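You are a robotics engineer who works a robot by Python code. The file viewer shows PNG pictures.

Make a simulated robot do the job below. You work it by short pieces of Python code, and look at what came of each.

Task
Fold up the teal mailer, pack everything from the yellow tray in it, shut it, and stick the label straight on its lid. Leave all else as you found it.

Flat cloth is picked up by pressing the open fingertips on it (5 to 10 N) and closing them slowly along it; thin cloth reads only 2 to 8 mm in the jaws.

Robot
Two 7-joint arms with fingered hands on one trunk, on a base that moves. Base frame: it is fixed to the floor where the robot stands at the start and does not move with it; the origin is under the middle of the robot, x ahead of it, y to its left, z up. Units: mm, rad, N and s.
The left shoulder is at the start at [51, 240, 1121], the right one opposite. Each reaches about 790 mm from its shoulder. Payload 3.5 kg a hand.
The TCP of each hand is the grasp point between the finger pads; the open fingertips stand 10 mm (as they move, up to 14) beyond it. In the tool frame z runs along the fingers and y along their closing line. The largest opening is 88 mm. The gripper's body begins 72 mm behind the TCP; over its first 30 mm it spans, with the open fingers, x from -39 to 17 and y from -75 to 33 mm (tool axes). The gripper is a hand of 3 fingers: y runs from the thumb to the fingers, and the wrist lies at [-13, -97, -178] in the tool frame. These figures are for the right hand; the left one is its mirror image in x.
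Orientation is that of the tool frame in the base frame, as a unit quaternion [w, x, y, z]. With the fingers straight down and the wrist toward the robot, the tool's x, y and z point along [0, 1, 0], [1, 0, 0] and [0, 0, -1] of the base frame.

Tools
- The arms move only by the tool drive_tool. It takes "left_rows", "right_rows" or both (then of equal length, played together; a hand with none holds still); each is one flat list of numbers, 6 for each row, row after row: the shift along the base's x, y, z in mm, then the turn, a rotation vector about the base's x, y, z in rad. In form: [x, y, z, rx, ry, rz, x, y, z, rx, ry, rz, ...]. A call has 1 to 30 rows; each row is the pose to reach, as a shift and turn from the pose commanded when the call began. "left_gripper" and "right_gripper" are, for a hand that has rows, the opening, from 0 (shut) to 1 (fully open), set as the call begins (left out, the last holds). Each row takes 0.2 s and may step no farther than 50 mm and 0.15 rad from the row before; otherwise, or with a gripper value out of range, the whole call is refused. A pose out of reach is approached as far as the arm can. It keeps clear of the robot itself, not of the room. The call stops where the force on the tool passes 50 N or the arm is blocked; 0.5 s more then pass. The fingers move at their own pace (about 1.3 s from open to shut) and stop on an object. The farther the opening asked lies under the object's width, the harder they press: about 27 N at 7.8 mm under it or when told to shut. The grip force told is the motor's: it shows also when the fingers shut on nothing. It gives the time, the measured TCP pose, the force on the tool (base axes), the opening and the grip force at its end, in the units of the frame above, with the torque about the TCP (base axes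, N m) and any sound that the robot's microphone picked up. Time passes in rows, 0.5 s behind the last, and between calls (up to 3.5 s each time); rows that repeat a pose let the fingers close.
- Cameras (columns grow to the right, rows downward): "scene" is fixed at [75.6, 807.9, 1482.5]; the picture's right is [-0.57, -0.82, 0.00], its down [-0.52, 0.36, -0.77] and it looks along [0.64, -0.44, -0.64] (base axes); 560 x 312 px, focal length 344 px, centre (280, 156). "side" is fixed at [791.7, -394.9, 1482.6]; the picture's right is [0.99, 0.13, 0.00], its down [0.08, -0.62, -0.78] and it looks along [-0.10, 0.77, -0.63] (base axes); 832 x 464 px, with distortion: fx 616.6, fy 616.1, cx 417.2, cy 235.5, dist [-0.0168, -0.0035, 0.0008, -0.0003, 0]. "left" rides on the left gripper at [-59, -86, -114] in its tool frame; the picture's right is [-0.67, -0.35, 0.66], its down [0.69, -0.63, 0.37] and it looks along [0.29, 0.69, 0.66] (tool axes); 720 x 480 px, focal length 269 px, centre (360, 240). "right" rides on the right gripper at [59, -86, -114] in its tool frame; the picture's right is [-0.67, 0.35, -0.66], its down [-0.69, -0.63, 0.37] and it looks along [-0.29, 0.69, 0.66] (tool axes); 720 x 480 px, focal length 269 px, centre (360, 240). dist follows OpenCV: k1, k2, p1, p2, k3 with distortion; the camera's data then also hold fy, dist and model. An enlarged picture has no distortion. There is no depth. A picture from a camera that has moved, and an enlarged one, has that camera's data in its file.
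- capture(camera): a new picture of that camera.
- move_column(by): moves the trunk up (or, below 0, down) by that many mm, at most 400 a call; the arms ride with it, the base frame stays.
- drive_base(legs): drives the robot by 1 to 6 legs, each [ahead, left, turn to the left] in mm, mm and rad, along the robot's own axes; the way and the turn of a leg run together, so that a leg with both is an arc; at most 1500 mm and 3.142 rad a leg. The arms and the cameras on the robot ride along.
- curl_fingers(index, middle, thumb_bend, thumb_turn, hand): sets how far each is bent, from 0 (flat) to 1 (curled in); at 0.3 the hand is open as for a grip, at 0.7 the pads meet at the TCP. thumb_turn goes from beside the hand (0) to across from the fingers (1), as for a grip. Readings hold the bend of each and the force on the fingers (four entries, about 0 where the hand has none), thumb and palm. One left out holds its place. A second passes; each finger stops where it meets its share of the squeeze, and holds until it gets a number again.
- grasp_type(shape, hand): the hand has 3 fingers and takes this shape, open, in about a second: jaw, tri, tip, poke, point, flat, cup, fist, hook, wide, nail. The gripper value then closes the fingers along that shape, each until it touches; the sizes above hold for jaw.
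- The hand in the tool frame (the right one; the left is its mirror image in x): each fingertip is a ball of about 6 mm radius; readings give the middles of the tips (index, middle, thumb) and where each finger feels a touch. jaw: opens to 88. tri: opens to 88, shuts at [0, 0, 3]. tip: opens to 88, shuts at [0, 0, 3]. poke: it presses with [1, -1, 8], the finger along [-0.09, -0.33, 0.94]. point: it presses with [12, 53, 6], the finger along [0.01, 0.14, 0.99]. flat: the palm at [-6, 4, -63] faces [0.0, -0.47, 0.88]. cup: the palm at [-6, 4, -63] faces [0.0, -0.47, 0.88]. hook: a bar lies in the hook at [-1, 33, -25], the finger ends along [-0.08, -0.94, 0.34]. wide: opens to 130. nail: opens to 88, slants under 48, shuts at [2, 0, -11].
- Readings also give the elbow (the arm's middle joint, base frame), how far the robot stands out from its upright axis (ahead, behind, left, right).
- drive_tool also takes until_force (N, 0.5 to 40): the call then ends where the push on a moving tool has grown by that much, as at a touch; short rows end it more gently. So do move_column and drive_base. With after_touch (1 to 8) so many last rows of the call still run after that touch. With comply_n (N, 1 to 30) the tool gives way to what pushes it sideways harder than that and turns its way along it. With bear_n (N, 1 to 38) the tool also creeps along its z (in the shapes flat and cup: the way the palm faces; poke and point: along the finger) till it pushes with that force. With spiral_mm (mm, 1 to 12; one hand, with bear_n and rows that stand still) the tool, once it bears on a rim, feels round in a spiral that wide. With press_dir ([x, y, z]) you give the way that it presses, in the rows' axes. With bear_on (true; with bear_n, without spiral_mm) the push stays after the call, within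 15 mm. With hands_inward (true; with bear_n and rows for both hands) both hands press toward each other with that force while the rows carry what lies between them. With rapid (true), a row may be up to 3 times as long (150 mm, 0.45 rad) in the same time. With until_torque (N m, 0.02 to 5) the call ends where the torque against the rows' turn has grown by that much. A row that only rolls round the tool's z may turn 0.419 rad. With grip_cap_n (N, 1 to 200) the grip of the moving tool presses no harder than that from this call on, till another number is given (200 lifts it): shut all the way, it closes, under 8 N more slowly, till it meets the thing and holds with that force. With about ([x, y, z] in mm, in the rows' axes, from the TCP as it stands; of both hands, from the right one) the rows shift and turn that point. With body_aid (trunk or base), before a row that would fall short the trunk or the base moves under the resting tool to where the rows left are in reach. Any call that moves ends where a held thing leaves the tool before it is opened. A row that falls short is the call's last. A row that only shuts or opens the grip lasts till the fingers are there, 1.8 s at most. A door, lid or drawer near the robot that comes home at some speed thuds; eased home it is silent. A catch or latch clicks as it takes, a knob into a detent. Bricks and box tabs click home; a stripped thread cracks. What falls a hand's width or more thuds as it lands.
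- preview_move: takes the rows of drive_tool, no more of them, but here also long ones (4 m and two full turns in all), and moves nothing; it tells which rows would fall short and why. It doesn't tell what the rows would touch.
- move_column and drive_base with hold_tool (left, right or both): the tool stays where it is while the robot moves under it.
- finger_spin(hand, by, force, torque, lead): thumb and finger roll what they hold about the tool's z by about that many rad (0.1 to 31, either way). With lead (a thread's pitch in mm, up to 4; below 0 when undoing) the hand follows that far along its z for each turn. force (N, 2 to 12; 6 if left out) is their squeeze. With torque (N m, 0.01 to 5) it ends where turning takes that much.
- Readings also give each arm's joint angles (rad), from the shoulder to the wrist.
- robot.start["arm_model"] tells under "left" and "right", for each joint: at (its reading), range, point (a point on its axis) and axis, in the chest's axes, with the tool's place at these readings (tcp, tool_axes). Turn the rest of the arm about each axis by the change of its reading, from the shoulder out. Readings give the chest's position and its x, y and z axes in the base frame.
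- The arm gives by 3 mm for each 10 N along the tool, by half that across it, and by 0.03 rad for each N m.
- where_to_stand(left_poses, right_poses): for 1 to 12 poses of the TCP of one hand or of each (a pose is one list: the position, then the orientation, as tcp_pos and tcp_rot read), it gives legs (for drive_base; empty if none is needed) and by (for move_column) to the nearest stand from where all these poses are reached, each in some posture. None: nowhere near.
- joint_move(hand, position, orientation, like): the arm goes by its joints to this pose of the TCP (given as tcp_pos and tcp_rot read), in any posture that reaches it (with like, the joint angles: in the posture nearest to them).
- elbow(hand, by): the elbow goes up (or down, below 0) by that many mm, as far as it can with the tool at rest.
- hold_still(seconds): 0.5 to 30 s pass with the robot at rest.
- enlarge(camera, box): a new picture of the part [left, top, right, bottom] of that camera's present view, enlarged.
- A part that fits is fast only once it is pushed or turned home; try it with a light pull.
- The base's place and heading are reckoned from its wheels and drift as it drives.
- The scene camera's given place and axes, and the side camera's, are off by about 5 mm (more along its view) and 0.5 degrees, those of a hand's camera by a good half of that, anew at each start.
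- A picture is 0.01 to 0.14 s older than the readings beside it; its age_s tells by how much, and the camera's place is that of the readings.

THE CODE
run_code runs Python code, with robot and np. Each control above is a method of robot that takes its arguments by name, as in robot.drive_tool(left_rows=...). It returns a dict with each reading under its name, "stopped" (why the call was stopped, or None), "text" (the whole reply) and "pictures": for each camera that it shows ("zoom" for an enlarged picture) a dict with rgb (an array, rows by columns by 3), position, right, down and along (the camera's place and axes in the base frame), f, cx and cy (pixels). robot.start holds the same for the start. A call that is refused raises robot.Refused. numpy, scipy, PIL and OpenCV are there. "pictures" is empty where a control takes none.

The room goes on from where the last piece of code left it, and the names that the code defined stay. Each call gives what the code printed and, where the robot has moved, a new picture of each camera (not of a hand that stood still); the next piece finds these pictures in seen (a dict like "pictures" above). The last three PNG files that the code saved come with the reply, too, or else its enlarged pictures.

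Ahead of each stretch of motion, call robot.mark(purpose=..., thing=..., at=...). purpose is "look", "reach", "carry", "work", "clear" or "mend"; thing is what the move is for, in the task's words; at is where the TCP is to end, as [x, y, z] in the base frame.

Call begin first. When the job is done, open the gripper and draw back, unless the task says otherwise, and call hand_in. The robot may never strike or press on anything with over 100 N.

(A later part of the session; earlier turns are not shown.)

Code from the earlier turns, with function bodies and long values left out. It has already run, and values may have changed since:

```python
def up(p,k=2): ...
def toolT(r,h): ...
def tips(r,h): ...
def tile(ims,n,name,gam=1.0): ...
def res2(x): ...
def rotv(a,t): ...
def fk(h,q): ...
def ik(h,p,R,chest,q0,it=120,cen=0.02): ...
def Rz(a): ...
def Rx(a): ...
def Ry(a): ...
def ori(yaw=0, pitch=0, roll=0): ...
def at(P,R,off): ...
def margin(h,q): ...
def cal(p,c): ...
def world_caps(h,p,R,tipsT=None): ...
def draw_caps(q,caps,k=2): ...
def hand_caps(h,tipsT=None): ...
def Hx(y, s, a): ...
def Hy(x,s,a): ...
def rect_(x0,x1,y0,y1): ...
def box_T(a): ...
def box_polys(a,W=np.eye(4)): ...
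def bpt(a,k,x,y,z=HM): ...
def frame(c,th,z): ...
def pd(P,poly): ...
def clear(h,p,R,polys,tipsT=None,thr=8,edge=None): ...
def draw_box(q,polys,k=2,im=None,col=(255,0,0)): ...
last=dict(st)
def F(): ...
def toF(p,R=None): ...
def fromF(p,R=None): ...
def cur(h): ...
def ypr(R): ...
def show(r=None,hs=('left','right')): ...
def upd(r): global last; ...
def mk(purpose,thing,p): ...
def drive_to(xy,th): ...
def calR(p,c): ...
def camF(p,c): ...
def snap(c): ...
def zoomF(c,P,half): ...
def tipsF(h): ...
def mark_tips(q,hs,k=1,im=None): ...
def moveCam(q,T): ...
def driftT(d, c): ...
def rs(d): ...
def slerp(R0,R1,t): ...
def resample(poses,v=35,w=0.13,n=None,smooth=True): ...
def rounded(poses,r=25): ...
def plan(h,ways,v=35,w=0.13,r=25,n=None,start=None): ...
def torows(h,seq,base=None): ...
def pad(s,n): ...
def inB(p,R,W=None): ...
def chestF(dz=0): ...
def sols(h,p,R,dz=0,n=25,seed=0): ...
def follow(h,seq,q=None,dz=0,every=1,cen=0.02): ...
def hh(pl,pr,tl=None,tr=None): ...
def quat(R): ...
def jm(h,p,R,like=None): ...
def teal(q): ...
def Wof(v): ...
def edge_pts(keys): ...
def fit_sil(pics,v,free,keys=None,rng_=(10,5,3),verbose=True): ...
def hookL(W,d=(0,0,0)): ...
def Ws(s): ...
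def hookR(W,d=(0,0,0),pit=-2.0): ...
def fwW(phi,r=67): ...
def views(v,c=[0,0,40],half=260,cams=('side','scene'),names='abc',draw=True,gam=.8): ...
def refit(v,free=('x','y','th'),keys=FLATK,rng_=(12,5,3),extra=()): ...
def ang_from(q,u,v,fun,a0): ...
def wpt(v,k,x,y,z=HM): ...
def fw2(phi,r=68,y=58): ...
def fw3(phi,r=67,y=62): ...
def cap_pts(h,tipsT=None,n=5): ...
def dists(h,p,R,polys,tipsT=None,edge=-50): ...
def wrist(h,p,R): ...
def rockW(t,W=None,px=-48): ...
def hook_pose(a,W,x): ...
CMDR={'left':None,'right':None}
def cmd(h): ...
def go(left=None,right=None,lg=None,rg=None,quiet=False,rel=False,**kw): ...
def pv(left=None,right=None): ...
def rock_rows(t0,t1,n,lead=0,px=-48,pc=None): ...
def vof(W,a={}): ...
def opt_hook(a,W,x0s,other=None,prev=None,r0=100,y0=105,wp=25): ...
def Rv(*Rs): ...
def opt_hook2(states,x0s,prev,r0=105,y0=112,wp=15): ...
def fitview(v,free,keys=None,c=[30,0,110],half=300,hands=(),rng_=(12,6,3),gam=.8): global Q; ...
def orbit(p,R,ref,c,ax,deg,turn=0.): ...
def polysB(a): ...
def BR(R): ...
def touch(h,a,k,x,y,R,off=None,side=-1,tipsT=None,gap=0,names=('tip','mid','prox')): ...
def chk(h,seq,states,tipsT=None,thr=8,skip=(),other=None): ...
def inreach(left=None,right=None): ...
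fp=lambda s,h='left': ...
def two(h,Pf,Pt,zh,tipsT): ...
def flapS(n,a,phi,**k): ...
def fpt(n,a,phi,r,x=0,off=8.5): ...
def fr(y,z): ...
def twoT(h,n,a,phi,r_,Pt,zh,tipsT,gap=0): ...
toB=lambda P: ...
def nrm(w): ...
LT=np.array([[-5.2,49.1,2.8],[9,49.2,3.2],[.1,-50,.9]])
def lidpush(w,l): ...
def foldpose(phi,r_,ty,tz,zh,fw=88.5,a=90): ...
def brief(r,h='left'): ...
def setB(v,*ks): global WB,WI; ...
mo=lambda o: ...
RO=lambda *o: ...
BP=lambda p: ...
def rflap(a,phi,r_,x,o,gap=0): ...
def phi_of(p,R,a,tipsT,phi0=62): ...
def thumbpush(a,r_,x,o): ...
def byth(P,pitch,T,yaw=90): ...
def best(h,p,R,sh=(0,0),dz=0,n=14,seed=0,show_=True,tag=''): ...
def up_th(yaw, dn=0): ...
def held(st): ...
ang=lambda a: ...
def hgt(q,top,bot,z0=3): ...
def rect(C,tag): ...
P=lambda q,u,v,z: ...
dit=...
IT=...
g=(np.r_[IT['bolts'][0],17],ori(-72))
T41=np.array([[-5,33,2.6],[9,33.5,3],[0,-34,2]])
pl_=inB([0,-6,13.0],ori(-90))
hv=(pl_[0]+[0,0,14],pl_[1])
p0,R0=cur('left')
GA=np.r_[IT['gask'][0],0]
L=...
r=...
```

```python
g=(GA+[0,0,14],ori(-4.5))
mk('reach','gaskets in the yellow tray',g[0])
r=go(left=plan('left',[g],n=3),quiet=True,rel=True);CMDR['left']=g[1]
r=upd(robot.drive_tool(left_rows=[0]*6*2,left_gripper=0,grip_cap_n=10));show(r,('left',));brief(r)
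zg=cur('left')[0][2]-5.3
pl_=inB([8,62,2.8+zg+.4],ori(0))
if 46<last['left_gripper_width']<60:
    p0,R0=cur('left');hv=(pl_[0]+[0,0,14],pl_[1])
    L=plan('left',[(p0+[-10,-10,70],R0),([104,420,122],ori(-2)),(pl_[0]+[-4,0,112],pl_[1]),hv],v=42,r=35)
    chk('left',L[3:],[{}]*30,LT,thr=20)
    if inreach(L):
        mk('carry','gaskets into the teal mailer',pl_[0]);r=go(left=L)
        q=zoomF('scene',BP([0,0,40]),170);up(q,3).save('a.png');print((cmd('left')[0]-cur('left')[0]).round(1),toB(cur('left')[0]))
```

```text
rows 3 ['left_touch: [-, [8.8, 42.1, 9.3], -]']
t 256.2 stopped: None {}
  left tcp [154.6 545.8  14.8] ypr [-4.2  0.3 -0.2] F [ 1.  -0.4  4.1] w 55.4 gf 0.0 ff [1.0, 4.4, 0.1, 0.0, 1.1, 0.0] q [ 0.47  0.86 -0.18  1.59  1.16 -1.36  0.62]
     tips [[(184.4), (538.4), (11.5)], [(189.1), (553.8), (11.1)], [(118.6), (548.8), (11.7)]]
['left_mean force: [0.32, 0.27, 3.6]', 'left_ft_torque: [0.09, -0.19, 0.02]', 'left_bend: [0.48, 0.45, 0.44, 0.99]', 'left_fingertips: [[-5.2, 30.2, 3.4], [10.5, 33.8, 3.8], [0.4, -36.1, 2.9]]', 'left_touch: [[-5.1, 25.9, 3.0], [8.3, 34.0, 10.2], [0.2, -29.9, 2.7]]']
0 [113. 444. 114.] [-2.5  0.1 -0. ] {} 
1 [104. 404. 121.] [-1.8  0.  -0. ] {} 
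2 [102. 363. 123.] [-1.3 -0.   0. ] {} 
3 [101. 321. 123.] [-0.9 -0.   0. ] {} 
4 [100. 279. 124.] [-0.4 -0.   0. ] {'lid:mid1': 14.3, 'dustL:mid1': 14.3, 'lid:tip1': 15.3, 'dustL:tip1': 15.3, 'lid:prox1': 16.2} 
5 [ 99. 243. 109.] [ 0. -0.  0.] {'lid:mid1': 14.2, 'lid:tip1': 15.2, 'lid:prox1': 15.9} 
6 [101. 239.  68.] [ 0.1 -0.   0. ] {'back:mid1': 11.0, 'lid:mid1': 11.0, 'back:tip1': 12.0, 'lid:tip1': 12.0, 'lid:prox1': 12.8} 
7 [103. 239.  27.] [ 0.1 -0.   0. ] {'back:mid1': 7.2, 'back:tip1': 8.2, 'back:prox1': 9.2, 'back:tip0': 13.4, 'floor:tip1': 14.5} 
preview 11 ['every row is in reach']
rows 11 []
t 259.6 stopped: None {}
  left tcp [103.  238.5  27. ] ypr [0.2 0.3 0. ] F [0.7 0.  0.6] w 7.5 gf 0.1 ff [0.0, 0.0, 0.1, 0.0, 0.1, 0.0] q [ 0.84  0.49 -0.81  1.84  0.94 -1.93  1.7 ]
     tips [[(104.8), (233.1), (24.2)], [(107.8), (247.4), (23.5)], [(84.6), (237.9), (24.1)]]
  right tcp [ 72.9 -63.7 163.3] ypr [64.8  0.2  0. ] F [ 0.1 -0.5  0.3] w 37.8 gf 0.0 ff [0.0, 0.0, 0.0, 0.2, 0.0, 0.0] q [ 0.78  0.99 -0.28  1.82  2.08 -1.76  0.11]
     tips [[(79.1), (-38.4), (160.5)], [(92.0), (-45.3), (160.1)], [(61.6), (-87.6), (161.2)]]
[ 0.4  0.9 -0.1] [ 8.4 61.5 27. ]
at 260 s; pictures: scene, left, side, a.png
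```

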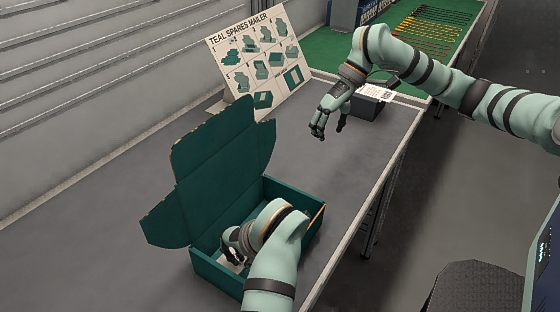

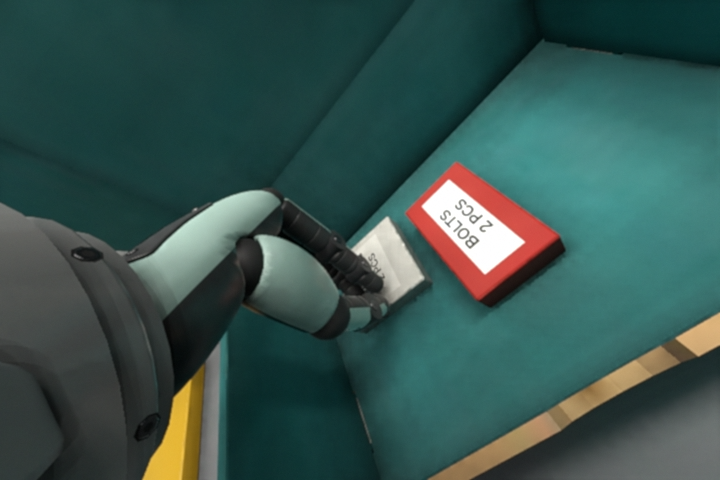

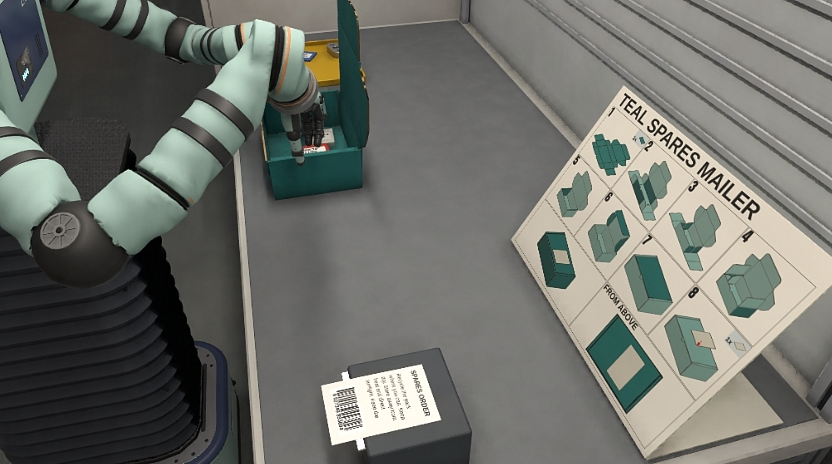

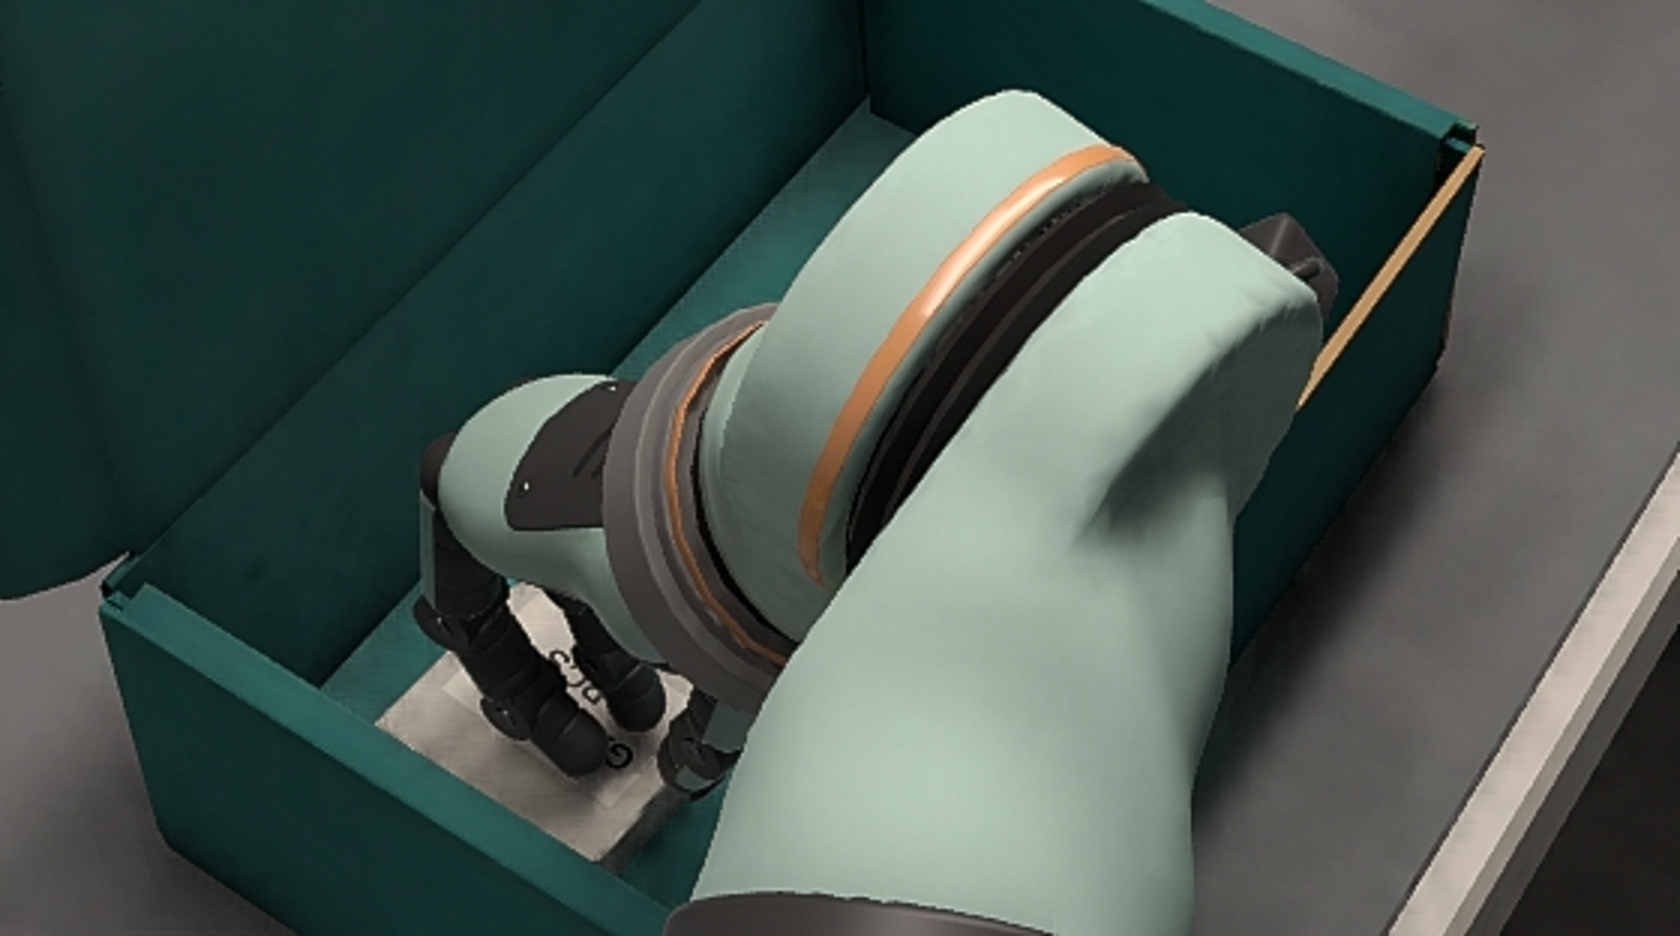

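```python
print(r['text'][:1500])
q=zoomF('left',BP([20,50,10]),110);up(q,2).point(lambda a:int(255*(a/255)**.75)).save('a.png');QL2=q
qs=zoomF('side',BP([10,50,10]),110);up(qs,2).save('b.png')
```

```text
time_s: 259.6
left_tcp_pos: [442.7, 644.6, 886.5]
left_tcp_rot: [0.001, 0.554, 0.833, 0.002]
left_wrist_force: [0.6, 0.3, 0.6]
left_ft_torque: [0.02, -0.03, 0.01]
left_gripper_width: 7.5
left_gripper_force: 0.1
left_shape: jaw
left_bend: [0.7, 0.7, 0.6, 1.0]
left_finger forces: [0.0, 0.0, 0.1, 0.0, 0.1, 0.0]
left_fingertips: [[-5.4, 1.8, 2.8], [8.9, 4.8, 3.5], [-0.5, -18.4, 2.8]]
left_joint angles: [0.836, 0.494, -0.806, 1.84, 0.944, -1.929, 1.702]
left_elbow: [127.7, 797.9, 999.2]
right_tcp_pos: [530.9, 354.0, 1022.8]
right_tcp_rot: [0.0, 0.023, 1.0, 0.002]
right_wrist_force: [0.3, -0.4, 0.3]
right_ft_torque: [0.0, -0.01, -0.01]
right_gripper_width: 37.8
right_gripper_force: 0.0
right_shape: wide
right_bend: [0.52, 0.53, 0.52, 1.0]
right_finger forces: [0.0, 0.0, 0.0, 0.2, 0.0, 0.0]
right_fingertips: [[5.2, 25.5, 2.9], [-9.4, 24.8, 3.3], [0.1, -26.4, 2.0]]
right_joint angles: [0.775, 0.993, -0.281, 1.824, 2.075, -1.759, 0.113]
right_elbow: [380.9, 46.8, 1080.6]
left joints allow a turn about the tool's z of: [5.236, -1.047]
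trunk travel left (down, up): [-261.0, 193.0]
robot x, y, heading: [-3.5, 392.8, 0.379]
stands out: [547.0, 251.0, 397.0, 540.0]
chest position: [0.6, 392.1, 1185.1]
chest axes: [[0.9244, 0.3672, -0.103], [-0.3691, 0.9294, 0.0007], [0.096, 0.0374, 0.9947]]
at 260 s; pictures: a.png, b.png
```

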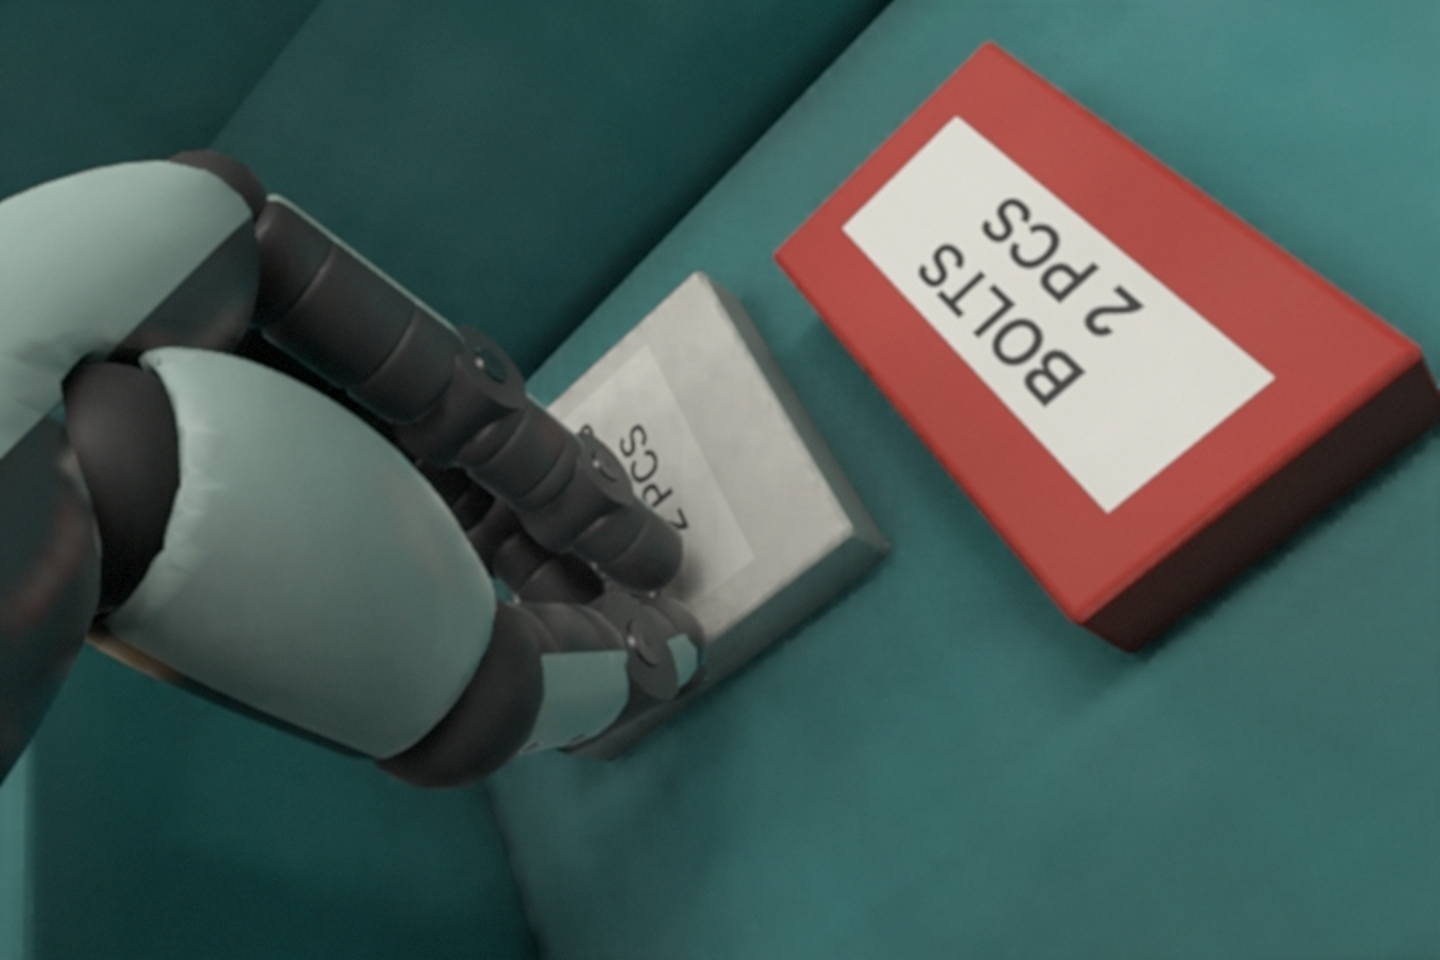

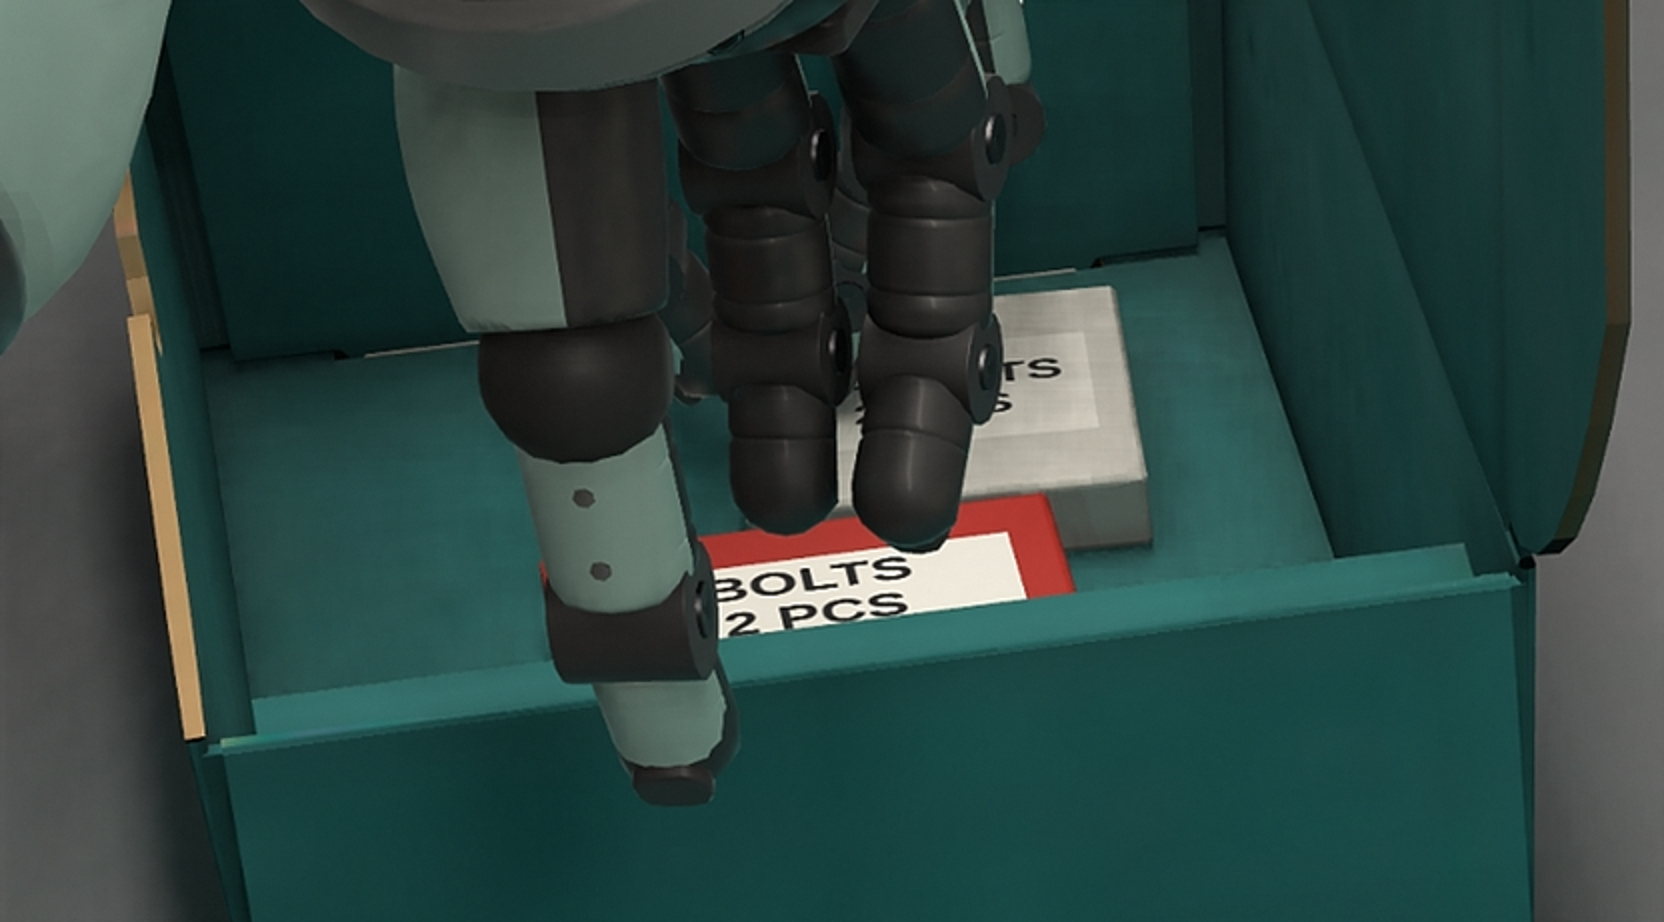

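```python
print('gask',[toB(P(QL2,u,v,12.8)) for u,v in[(697,272),(852,530)]],[toB(P(qs,u,v,12.8)) for u,v in[(1115,287),(1146,478)]])
print('bolts',[toB(P(QL2,u,v,19.8)) for u,v in[(775,258),(990,42),(1420,350),(1080,622)]])
del IT['bolts'],IT['gask']
p0,R0=cur('left');FLG=np.r_[IT['flange'][0],0]
L=plan('left',[(p0+[-4,0,98],R0),([105,430,125],ori(5)),(FLG+[-12,-20,95],ori(13)),(FLG+[-2,0,55],ori(13.6))],v=44,w=.14,r=35)
chk('left',L,[{}]*30,T41,thr=20)
if inreach(L):
    mk('reach','flange in the yellow tray',L[-1][0]);r=go(left=L,lg=.58)
    q=zoomF('left',FLG+[0,0,10],100);dit(q).save('a.png');QL2=q;print((cmd('left')[0]-cur('left')[0]).round(1))
```

```text
gask [array([53.5, 33.3, 12.8]), array([-2.8, 37.3, 12.8])] [array([55.7, 87.7, 12.8]), array([51.3, 31.7, 12.8])]
bolts [array([36.3, 21. , 19.8]), array([ 36.6, -21. ,  19.8]), array([-33.2, -20.6,  19.8]), array([-33.6,  21. ,  19.8])]
0 [101. 238.  70.] [0.2 0.3 0. ] {'lid:prox1': 17.3, 'lid:mid1': 17.9} 
1 [100. 244. 113.] [0.3 0.2 0. ] {} 
2 [100. 284. 125.] [1.3 0.2 0. ] {} 
3 [102. 328. 125.] [2.4 0.1 0. ] {} 
4 [103. 371. 125.] [3.5 0.1 0. ] {} 
5 [106. 414. 125.] [4.6 0.  0. ] {} 
6 [118. 456. 121.] [5.9 0.  0. ] {} 
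7 [136. 495. 116.] [ 7.3 -0.   0. ] {} 
8 [155. 533. 111.] [ 8.7 -0.   0. ] {} 
9 [174. 572. 106.] [10.1 -0.   0. ] {} 
10 [193. 611. 100.] [11.5 -0.   0. ] {} 
11 [211. 648.  90.] [12.9 -0.   0. ] {} 
12 [222. 671.  55.] [13.6 -0.   0. ] {} 
preview 13 ['every row is in reach']
rows 13 []
t 263.7 stopped: None {}
  left tcp [220.6 669.5  56.7] ypr [13.7 -0.1  0.1] F [-0.5  0.2 -0.2] w 50.0 gf 0.0 ff [0.1, 0.0, 0.1, 0.1, 0.1, 0.0] q [ 0.76  0.9  -0.17  1.06  1.13 -1.31  0.56]
     tips [[(251.8), (672.2), (53.3)], [(249.2), (685.7), (53.1)], [(190.0), (661.7), (53.1)]]
  right tcp [ 73.1 -61.8 164.3] ypr [64.8  0.1  0. ] F [ 0.2 -0.4 -0.1] w 37.8 gf 0.1 ff [0.0, 0.1, 0.0, 0.0, 0.0, 0.0] q [ 0.78  1.   -0.28  1.83  2.08 -1.76  0.12]
     tips [[(79.2), (-36.5), (161.4)], [(92.1), (-43.4), (161.0)], [(61.7), (-85.7), (162.2)]]
[ 0.7  1.3 -1.7]
at 264 s; pictures: scene, left, side, a.png
```

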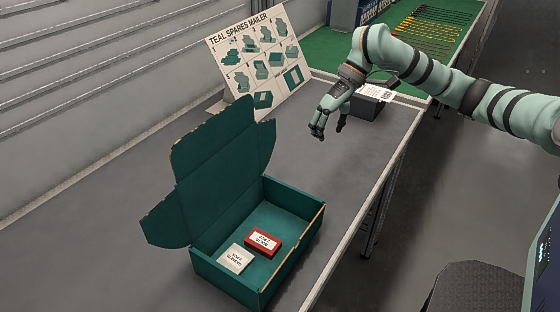

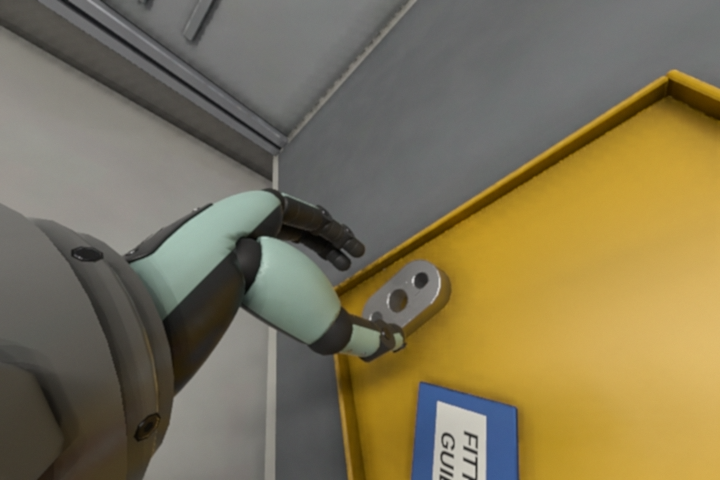

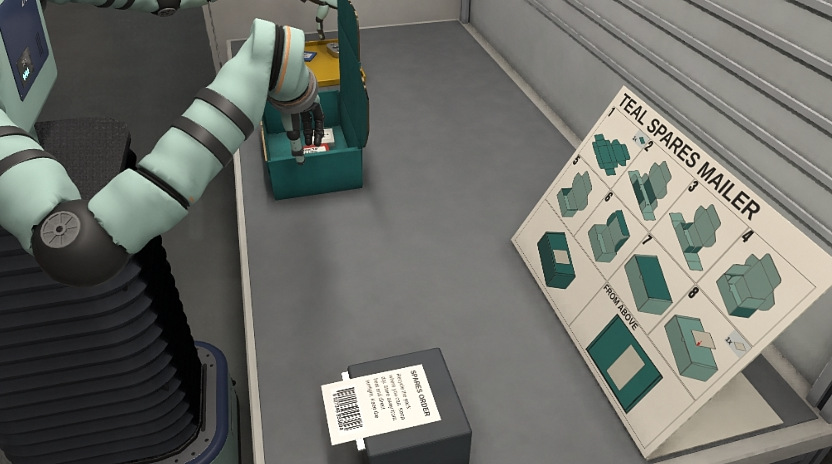

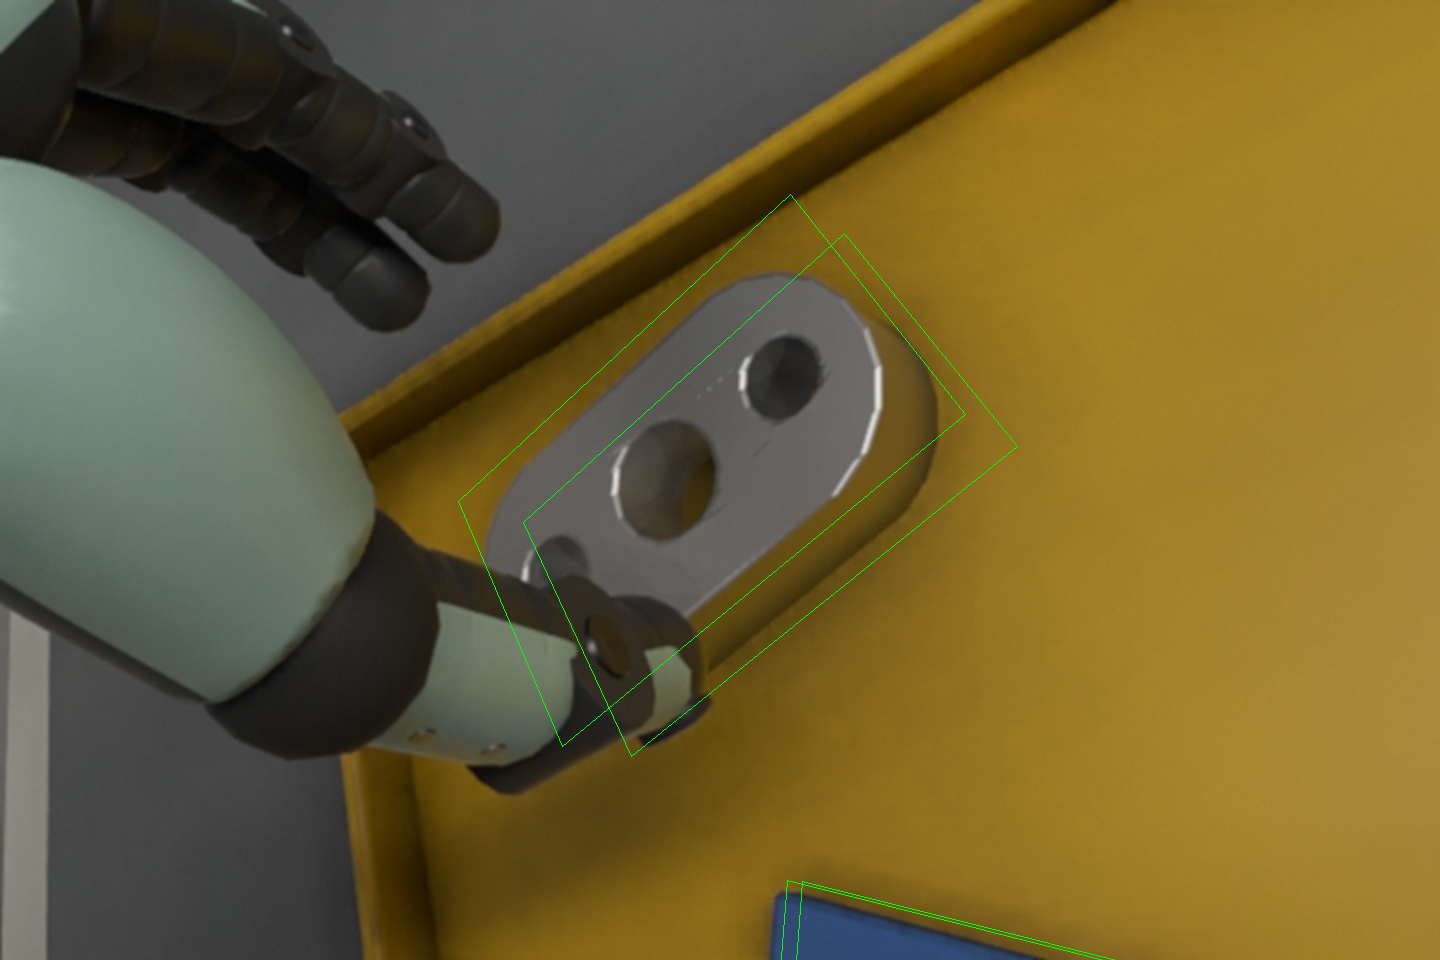

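```python
c=P(QL2,666,480,20.8);c2=P(QL2,783,377,20.8);print(c.round(1),c2.round(1),np.degrees(np.arctan2(*(c-c2)[1::-1])),'rim',P(QL2,600,318,5.3).round(1),P(QL2,900,130,5.3).round(1),'side',P(QL2,620,380,20.8).round(1),P(QL2,770,548,20.8).round(1))
R=ori(13.6);g=(np.r_[c[:2],16.8]-R@[1,2.5,0],R)
print([(g[0]+R@t).round(1) for t in np.array(last['left_fingertips'])])
mk('reach','flange in the yellow tray',g[0])
r=go(left=plan('left',[g],n=3),quiet=True,rel=True);CMDR['left']=g[1];show(r,('left',))
r=upd(robot.drive_tool(left_rows=[0]*6*3,left_gripper=0,grip_cap_n=18));show(r,('left',));brief(r)
```

```text
[223.3 673.6  20.8] [228.4 652.9  20.8] 103.74753940418596 rim [261.4 685.3   5.3] [262.1 629.1   5.3] side [240.2 676.2  20.8] [208.8 662.3  20.8]
[array([252.3, 674.7,  13.5]), array([249.8, 688.1,  13.2]), array([190.5, 664.2,  13.2])]
rows 3 ['left_touch: [-, [8.0, 42.1, -0.2], -]']
t 264.7 stopped: None {}
  left tcp [221.2 672.8  16.4] ypr [13.8  0.1 -0.1] F [-0.9  0.7  1. ] w 50.1 gf 0.1 ff [0.1, 1.0, 0.0, 0.0, 0.1, 0.0] q [ 0.75  0.86 -0.18  0.97  1.09 -1.19  0.48]
     tips [[(252.4), (675.5), (13.1)], [(248.4), (688.9), (13.2)], [(190.6), (664.8), (12.7)]]
t 266.5 stopped: None {}
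  left tcp [222.5 672.2  16.2] ypr [13.7 -0.   0. ] F [-1.4  0.4  0.1] w 26.3 gf 18.1 ff [11.4, 6.4, 0.0, 0.1, 18.4, 0.0] q [ 0.75  0.86 -0.19  0.96  1.09 -1.19  0.48]
     tips [[(241.8), (672.2), (12.4)], [(238.7), (686.3), (12.9)], [(202.2), (666.3), (13.8)]]
['left_mean force: [-0.12, 0.02, 0.35]', 'left_ft_torque: [0.0, 0.0, -0.02]', 'left_bend: [0.58, 0.58, 0.57, 1.0]', 'left_fingertips: [[-4.6, 18.7, 3.8], [9.8, 19.1, 3.3], [-1.0, -21.1, 2.4]]', 'left_touch: [[-4.4, 15.8, 3.7], [10.2, 16.0, 3.1], [0.2, -18.6, 3.1]]']
at 267 s; pictures: scene, left, side
```

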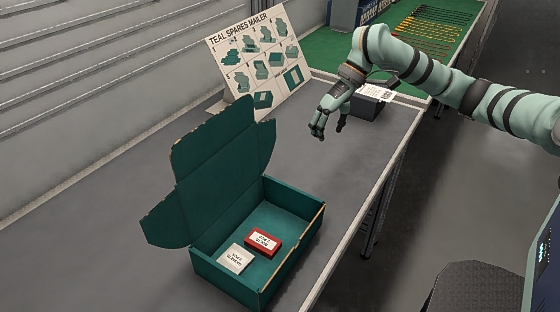

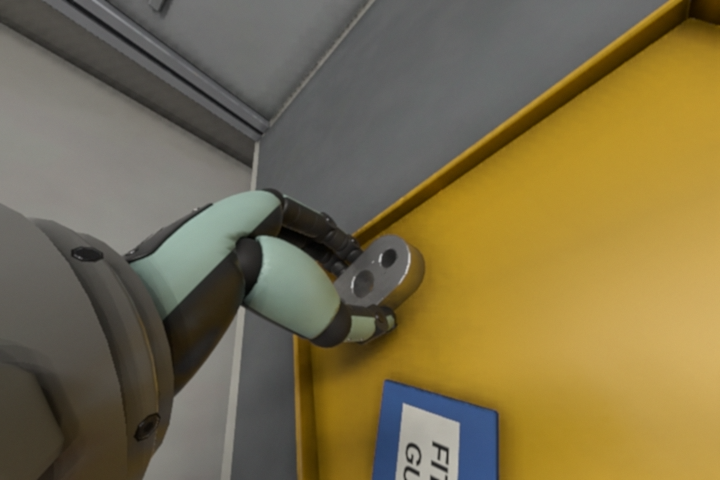

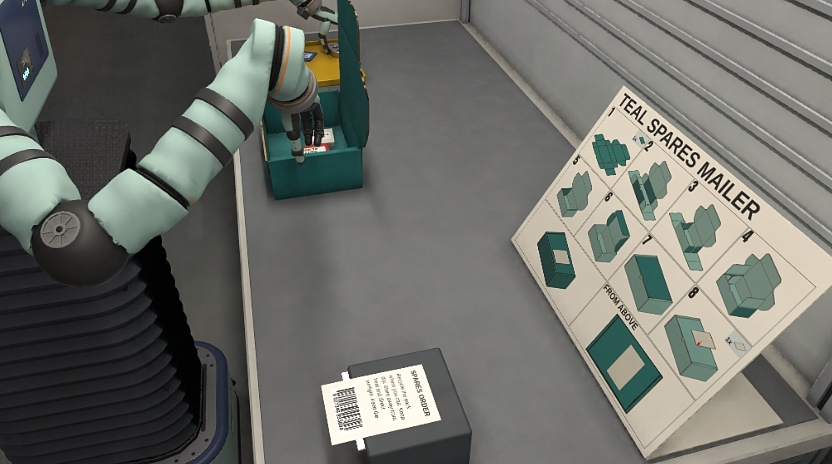

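```python
T35=np.array([[-5,29,3],[9,29,3],[0,-30,2.5]])
zg=cur('left')[0][2]-5.3
pl_=inB([16,-62,2.8+zg+.2],ori(-4));p0,R0=cur('left');hv=(pl_[0]+[0,0,14],pl_[1])
L=[(p0+[0,0,10],R0)]+plan('left',[(p0+[-10,-10,75],R0),([106,430,124],ori(5)),(pl_[0]+[-5,0,112],pl_[1]),hv],v=40,r=35,start=(p0+[0,0,10],R0))
chk('left',L[5:],[{}]*30,T35,thr=20);follow('left',L,every=6)
if inreach(L):
    mk('carry','flange into the teal mailer',pl_[0]);r=go(left=L)
    q=zoomF('scene',BP([0,0,40]),170);up(q,3).save('a.png');print((cmd('left')[0]-cur('left')[0]).round(1),toB(cur('left')[0]))
```

```text
0 [155. 536. 109.] [ 9. -0.  0.] {} 
1 [138. 500. 114.] [ 7.6 -0.   0. ] {} 
2 [122. 464. 119.] [ 6.3 -0.   0. ] {} 
3 [109. 427. 123.] [ 5. -0.  0.] {} 
4 [106. 388. 124.] [ 3.8 -0.   0. ] {} 
5 [106. 348. 124.] [ 2.7 -0.   0. ] {} 
6 [106. 308. 125.] [ 1.6 -0.   0. ] {} 
7 [106. 269. 125.] [ 0.4 -0.   0. ] {'lid:prox1': 16.5, 'lid:mid1': 17.1, 'dustL:prox1': 17.2, 'dustL:mid1': 17.8} 
8 [106. 229. 125.] [-0.7 -0.   0. ] {'lid:prox1': 16.3, 'lid:mid1': 16.9} 
9 [106. 189. 125.] [-1.8 -0.   0. ] {'lid:prox1': 16.2, 'lid:mid1': 16.8} 
10 [106. 149. 126.] [-2.9 -0.   0. ] {'lid:prox1': 16.1, 'lid:mid1': 16.7} 
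11 [107. 118. 107.] [-3.8 -0.   0. ] {'lid:prox1': 14.4, 'lid:mid1': 15.0} 
12 [109. 115.  68.] [-3.9 -0.   0. ] {'lid:prox1': 10.8, 'lid:mid1': 11.4, 'back:mid1': 15.5, 'back:tip1': 18.2, 'lid:tip1': 18.7} 
13 [111. 115.  28.] [-3.9 -0.   0. ] {'back:prox1': 6.9, 'back:mid1': 7.5, 'back:tip1': 14.1, 'lid:prox1': 15.0, 'floor:ttip': 15.4} 
   0 [ 0.77  0.86 -0.19  0.95  1.1  -1.2   0.47] m 0.92 err 0 elb [-157.  607.  196.]
   6 [ 0.75  1.19 -0.54  1.85  1.32 -1.54  1.32] m 0.66 err 0 elb [-194.  662.  253.]
   12 [ 1.37  0.89 -1.21  1.97  1.37 -1.72  1.96] m 0.54 err 0 elb [-76. 555. 312.]
   18 [ 1.28  0.33 -1.25  1.51  1.08 -1.68  1.92] m 0.74 err 0 elb [-58. 411. 226.]
preview 19 ['every row is in reach']
rows 19 ['left_touch: [[-4.2, 15.5, 3.0], [9.2, 15.7, 4.0], [-0.4, -17.0, 1.8]]']
t 271.4 stopped: None {}
  left tcp [111.3 117.3  27.5] ypr [-3.8  0.2 -0.3] F [-0.4 -0.1 -2.9] w 26.3 gf 17.9 ff [10.9, 6.3, 0.1, 0.0, 17.5, 0.1] q [ 1.04  0.22 -0.94  1.53  0.9  -1.87  1.74]
     tips [[(129.7), (111.5), (23.8)], [(130.3), (125.0), (23.9)], [(90.6), (119.0), (24.7)]]
  right tcp [ 73.1 -63.5 163. ] ypr [64.8  0.2  0. ] F [-0.   0.7  0.6] w 37.8 gf 0.1 ff [0.0, 0.0, 0.0, 0.0, 0.1, 0.0] q [ 0.77  0.99 -0.28  1.83  2.07 -1.76  0.11]
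     tips [[(79.3), (-38.2), (160.2)], [(92.2), (-45.0), (159.8)], [(61.8), (-87.3), (160.9)]]
[ 0.2 -2.4  0.7] [ 16.6 -59.7  27.5]
at 271 s; pictures: scene, left, side, a.png
```

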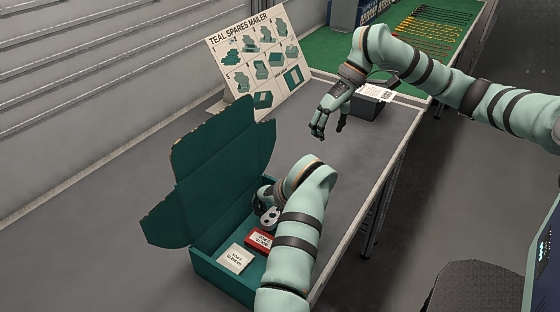

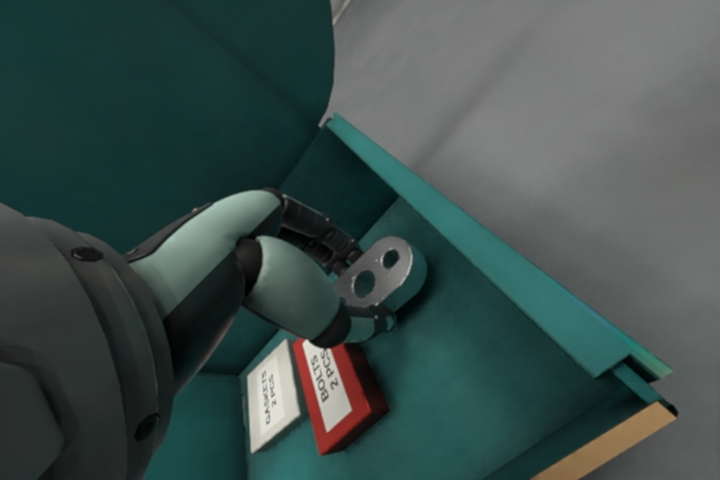

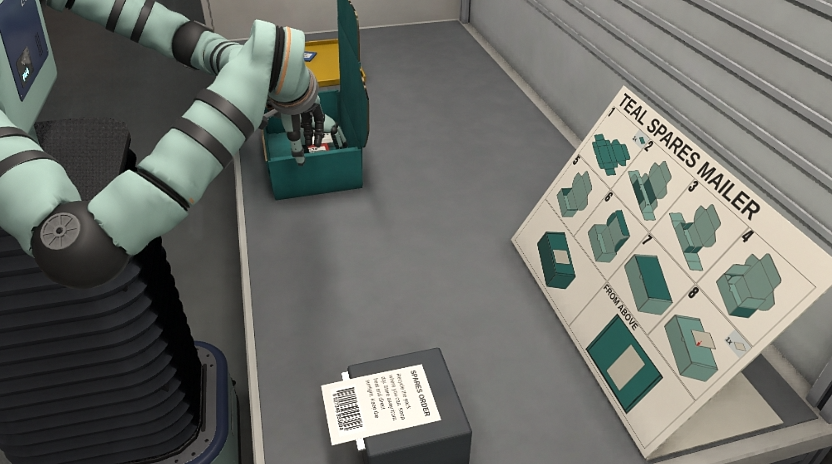

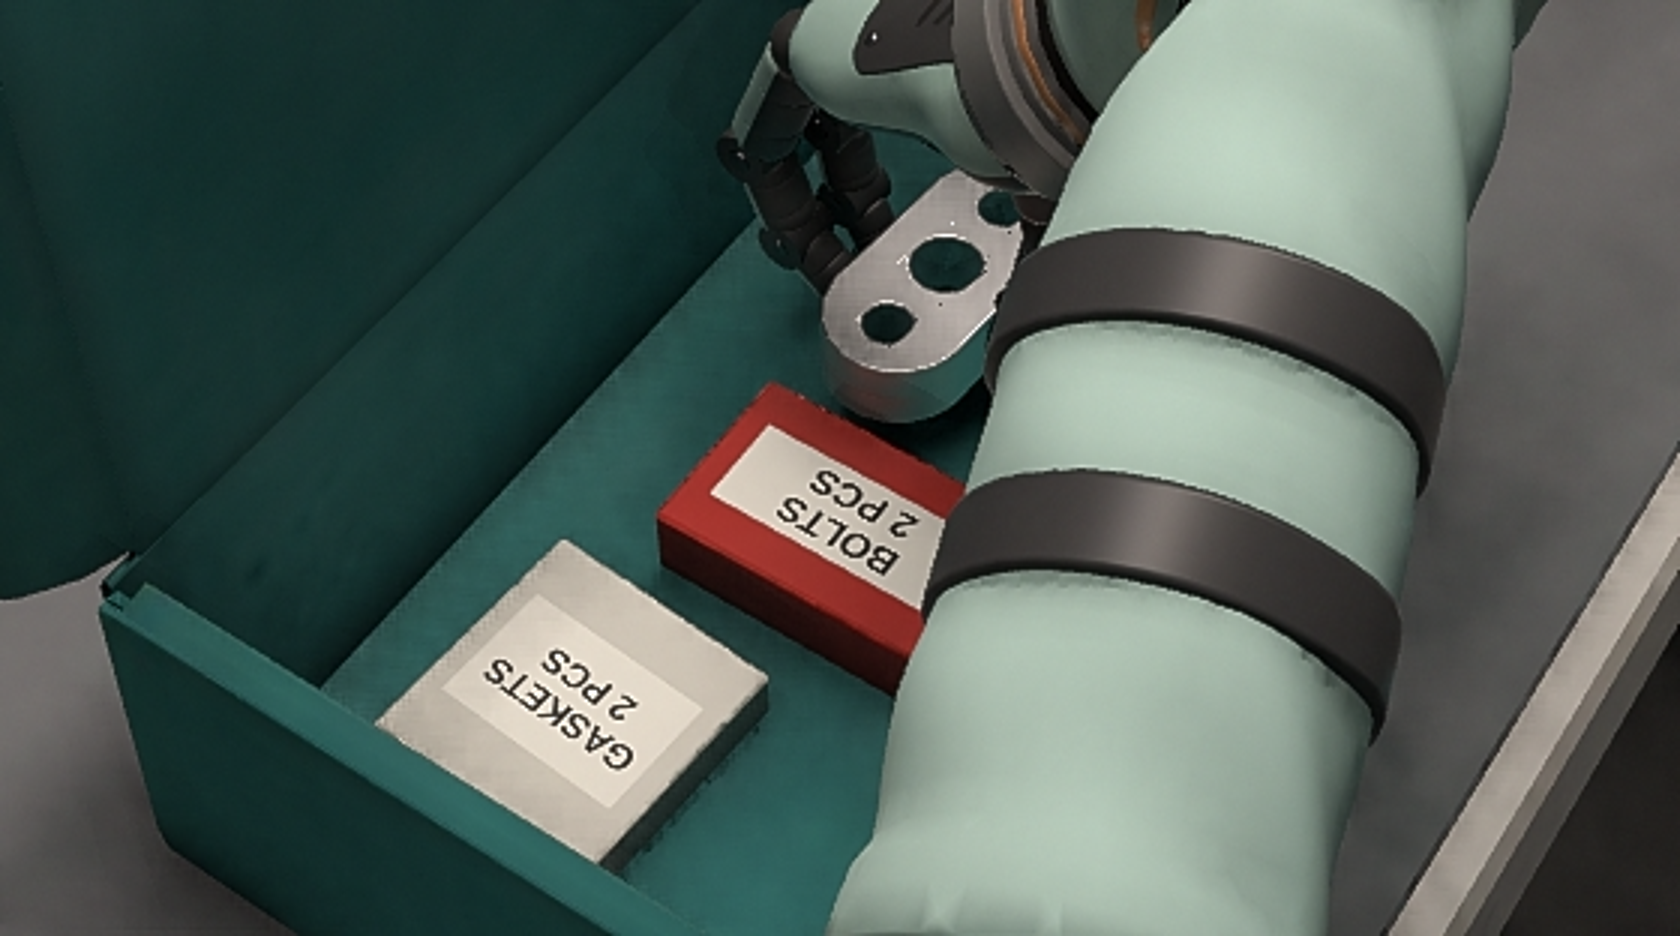

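```python
p0,R0=cur('left')
r=go(left=[(p0+d,R0) for d in([-1,-3,-7],[-1,-3,-12],[-1,-3,-14])],quiet=True,rel=True);show(r,('left',));CMDR['left']=R0
p0,R0=cur('left');IT['book']=(np.array([130.5,674]),74,53,-26.5,5.3,9);BK=np.r_[IT['book'][0],0];del IT['flange']
L=[(p0,R0)]*2+plan('left',[(p0+[-8,0,110],R0),([95,420,125],ori(22)),(BK+[-4,-25,100],ori(58)),(BK+[0,0,52],ori(63.5))],v=45,w=.14,r=35)
chk('left',L[2:],[{}]*30,T35,thr=14);follow('left',L,every=6)
if inreach(L):
    mk('reach','fitting guide in the yellow tray',L[-1][0]);r=go(left=L,lg=.56)
    q=zoomF('left',BK+[0,0,10],100);dit(q).save('a.png');QL2=q;print((cmd('left')[0]-cur('left')[0]).round(1))
```

```text
rows 3 ['left_touch: [[-3.9, 16.4, 2.3], [9.6, 16.3, 3.0], [0.0, -18.1, 1.3]]']
t 272.5 stopped: None {}
  left tcp [109.6 112.7  14.3] ypr [-3.8  0.2 -0.1] F [-0.1  0.4 -0.5] w 26.3 gf 17.9 ff [11.1, 6.1, 0.0, 0.0, 17.5, 0.0] q [ 1.03  0.2  -0.96  1.49  0.86 -1.82  1.73]
     tips [[(127.9), (106.9), (10.6)], [(128.5), (120.4), (10.7)], [(88.8), (114.4), (11.5)]]
0 [106. 113.  57.] [-3.8  0.2 -0.1] {'lid:prox1': 12.8, 'lid:mid1': 13.4} 
1 [103. 114. 100.] [-3.7  0.2 -0.1] {} 
2 [101. 145. 124.] [-1.1  0.2 -0.1] {} 
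3 [100. 187. 124.] [ 2.5  0.2 -0.1] {} 
4 [ 99. 230. 125.] [ 6.1  0.1 -0.1] {} 
5 [ 98. 273. 125.] [ 9.7  0.1 -0.1] {} 
6 [ 97. 316. 125.] [13.3  0.1 -0.1] {} 
7 [ 96. 359. 125.] [16.9  0.  -0. ] {} 
8 [ 96. 402. 125.] [20.6  0.  -0. ] {} 
9 [ 99. 444. 122.] [25.9  0.  -0. ] {} 
10 [104. 487. 118.] [32.5 -0.   0. ] {} 
11 [110. 529. 113.] [39.1 -0.   0. ] {} 
12 [116. 571. 108.] [45.8 -0.   0. ] {} 
13 [122. 613. 104.] [52.4 -0.   0. ] {} 
14 [127. 652.  89.] [58.9 -0.   0. ] {} 
15 [130. 674.  52.] [63.5 -0.   0. ] {} 
   0 [ 1.05  0.22 -1.    1.49  0.88 -1.8   1.75] m 0.62 err 0 elb [-91. 399. 163.]
   6 [ 1.51  0.78 -1.35  1.93  1.44 -1.79  2.21] m 0.58 err 0 elb [-56. 512. 336.]
   12 [ 1.22  1.37 -1.2   2.03  1.4  -1.68  2.14] m 0.49 err 0 elb [-171.  657.  346.]
   17 [ 0.95  1.34 -1.05  1.5   1.32 -1.57  2.13] m 0.88 err 0 elb [-191.  669.  303.]
preview 18 ['every row is in reach']
rows 18 []
t 277.2 stopped: None {}
  left tcp [129.9 673.   50.9] ypr [63.6 -0.2 -0. ] F [ 0.1  0.1 -0.5] w 48.3 gf 0.0 ff [0.1, 0.0, 0.0, 0.0, 0.0, 0.0] q [ 0.58  1.   -0.27  1.5   1.08 -1.96  1.96]
     tips [[(147.6), (697.9), (48.3)], [(136.1), (704.7), (47.6)], [(115.0), (644.2), (48.2)]]
  right tcp [ 72.9 -62.4 163.7] ypr [64.8  0.1  0. ] F [ 0.5 -0.1 -0.5] w 37.8 gf 0.0 ff [0.1, 0.0, 0.0, 0.1, 0.0, 0.1] q [ 0.78  0.99 -0.28  1.82  2.08 -1.76  0.11]
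     tips [[(79.1), (-37.1), (160.8)], [(92.0), (-44.0), (160.4)], [(61.6), (-86.3), (161.6)]]
[0.7 0.9 0.4]
at 277 s; pictures: scene, left, side, a.png
```

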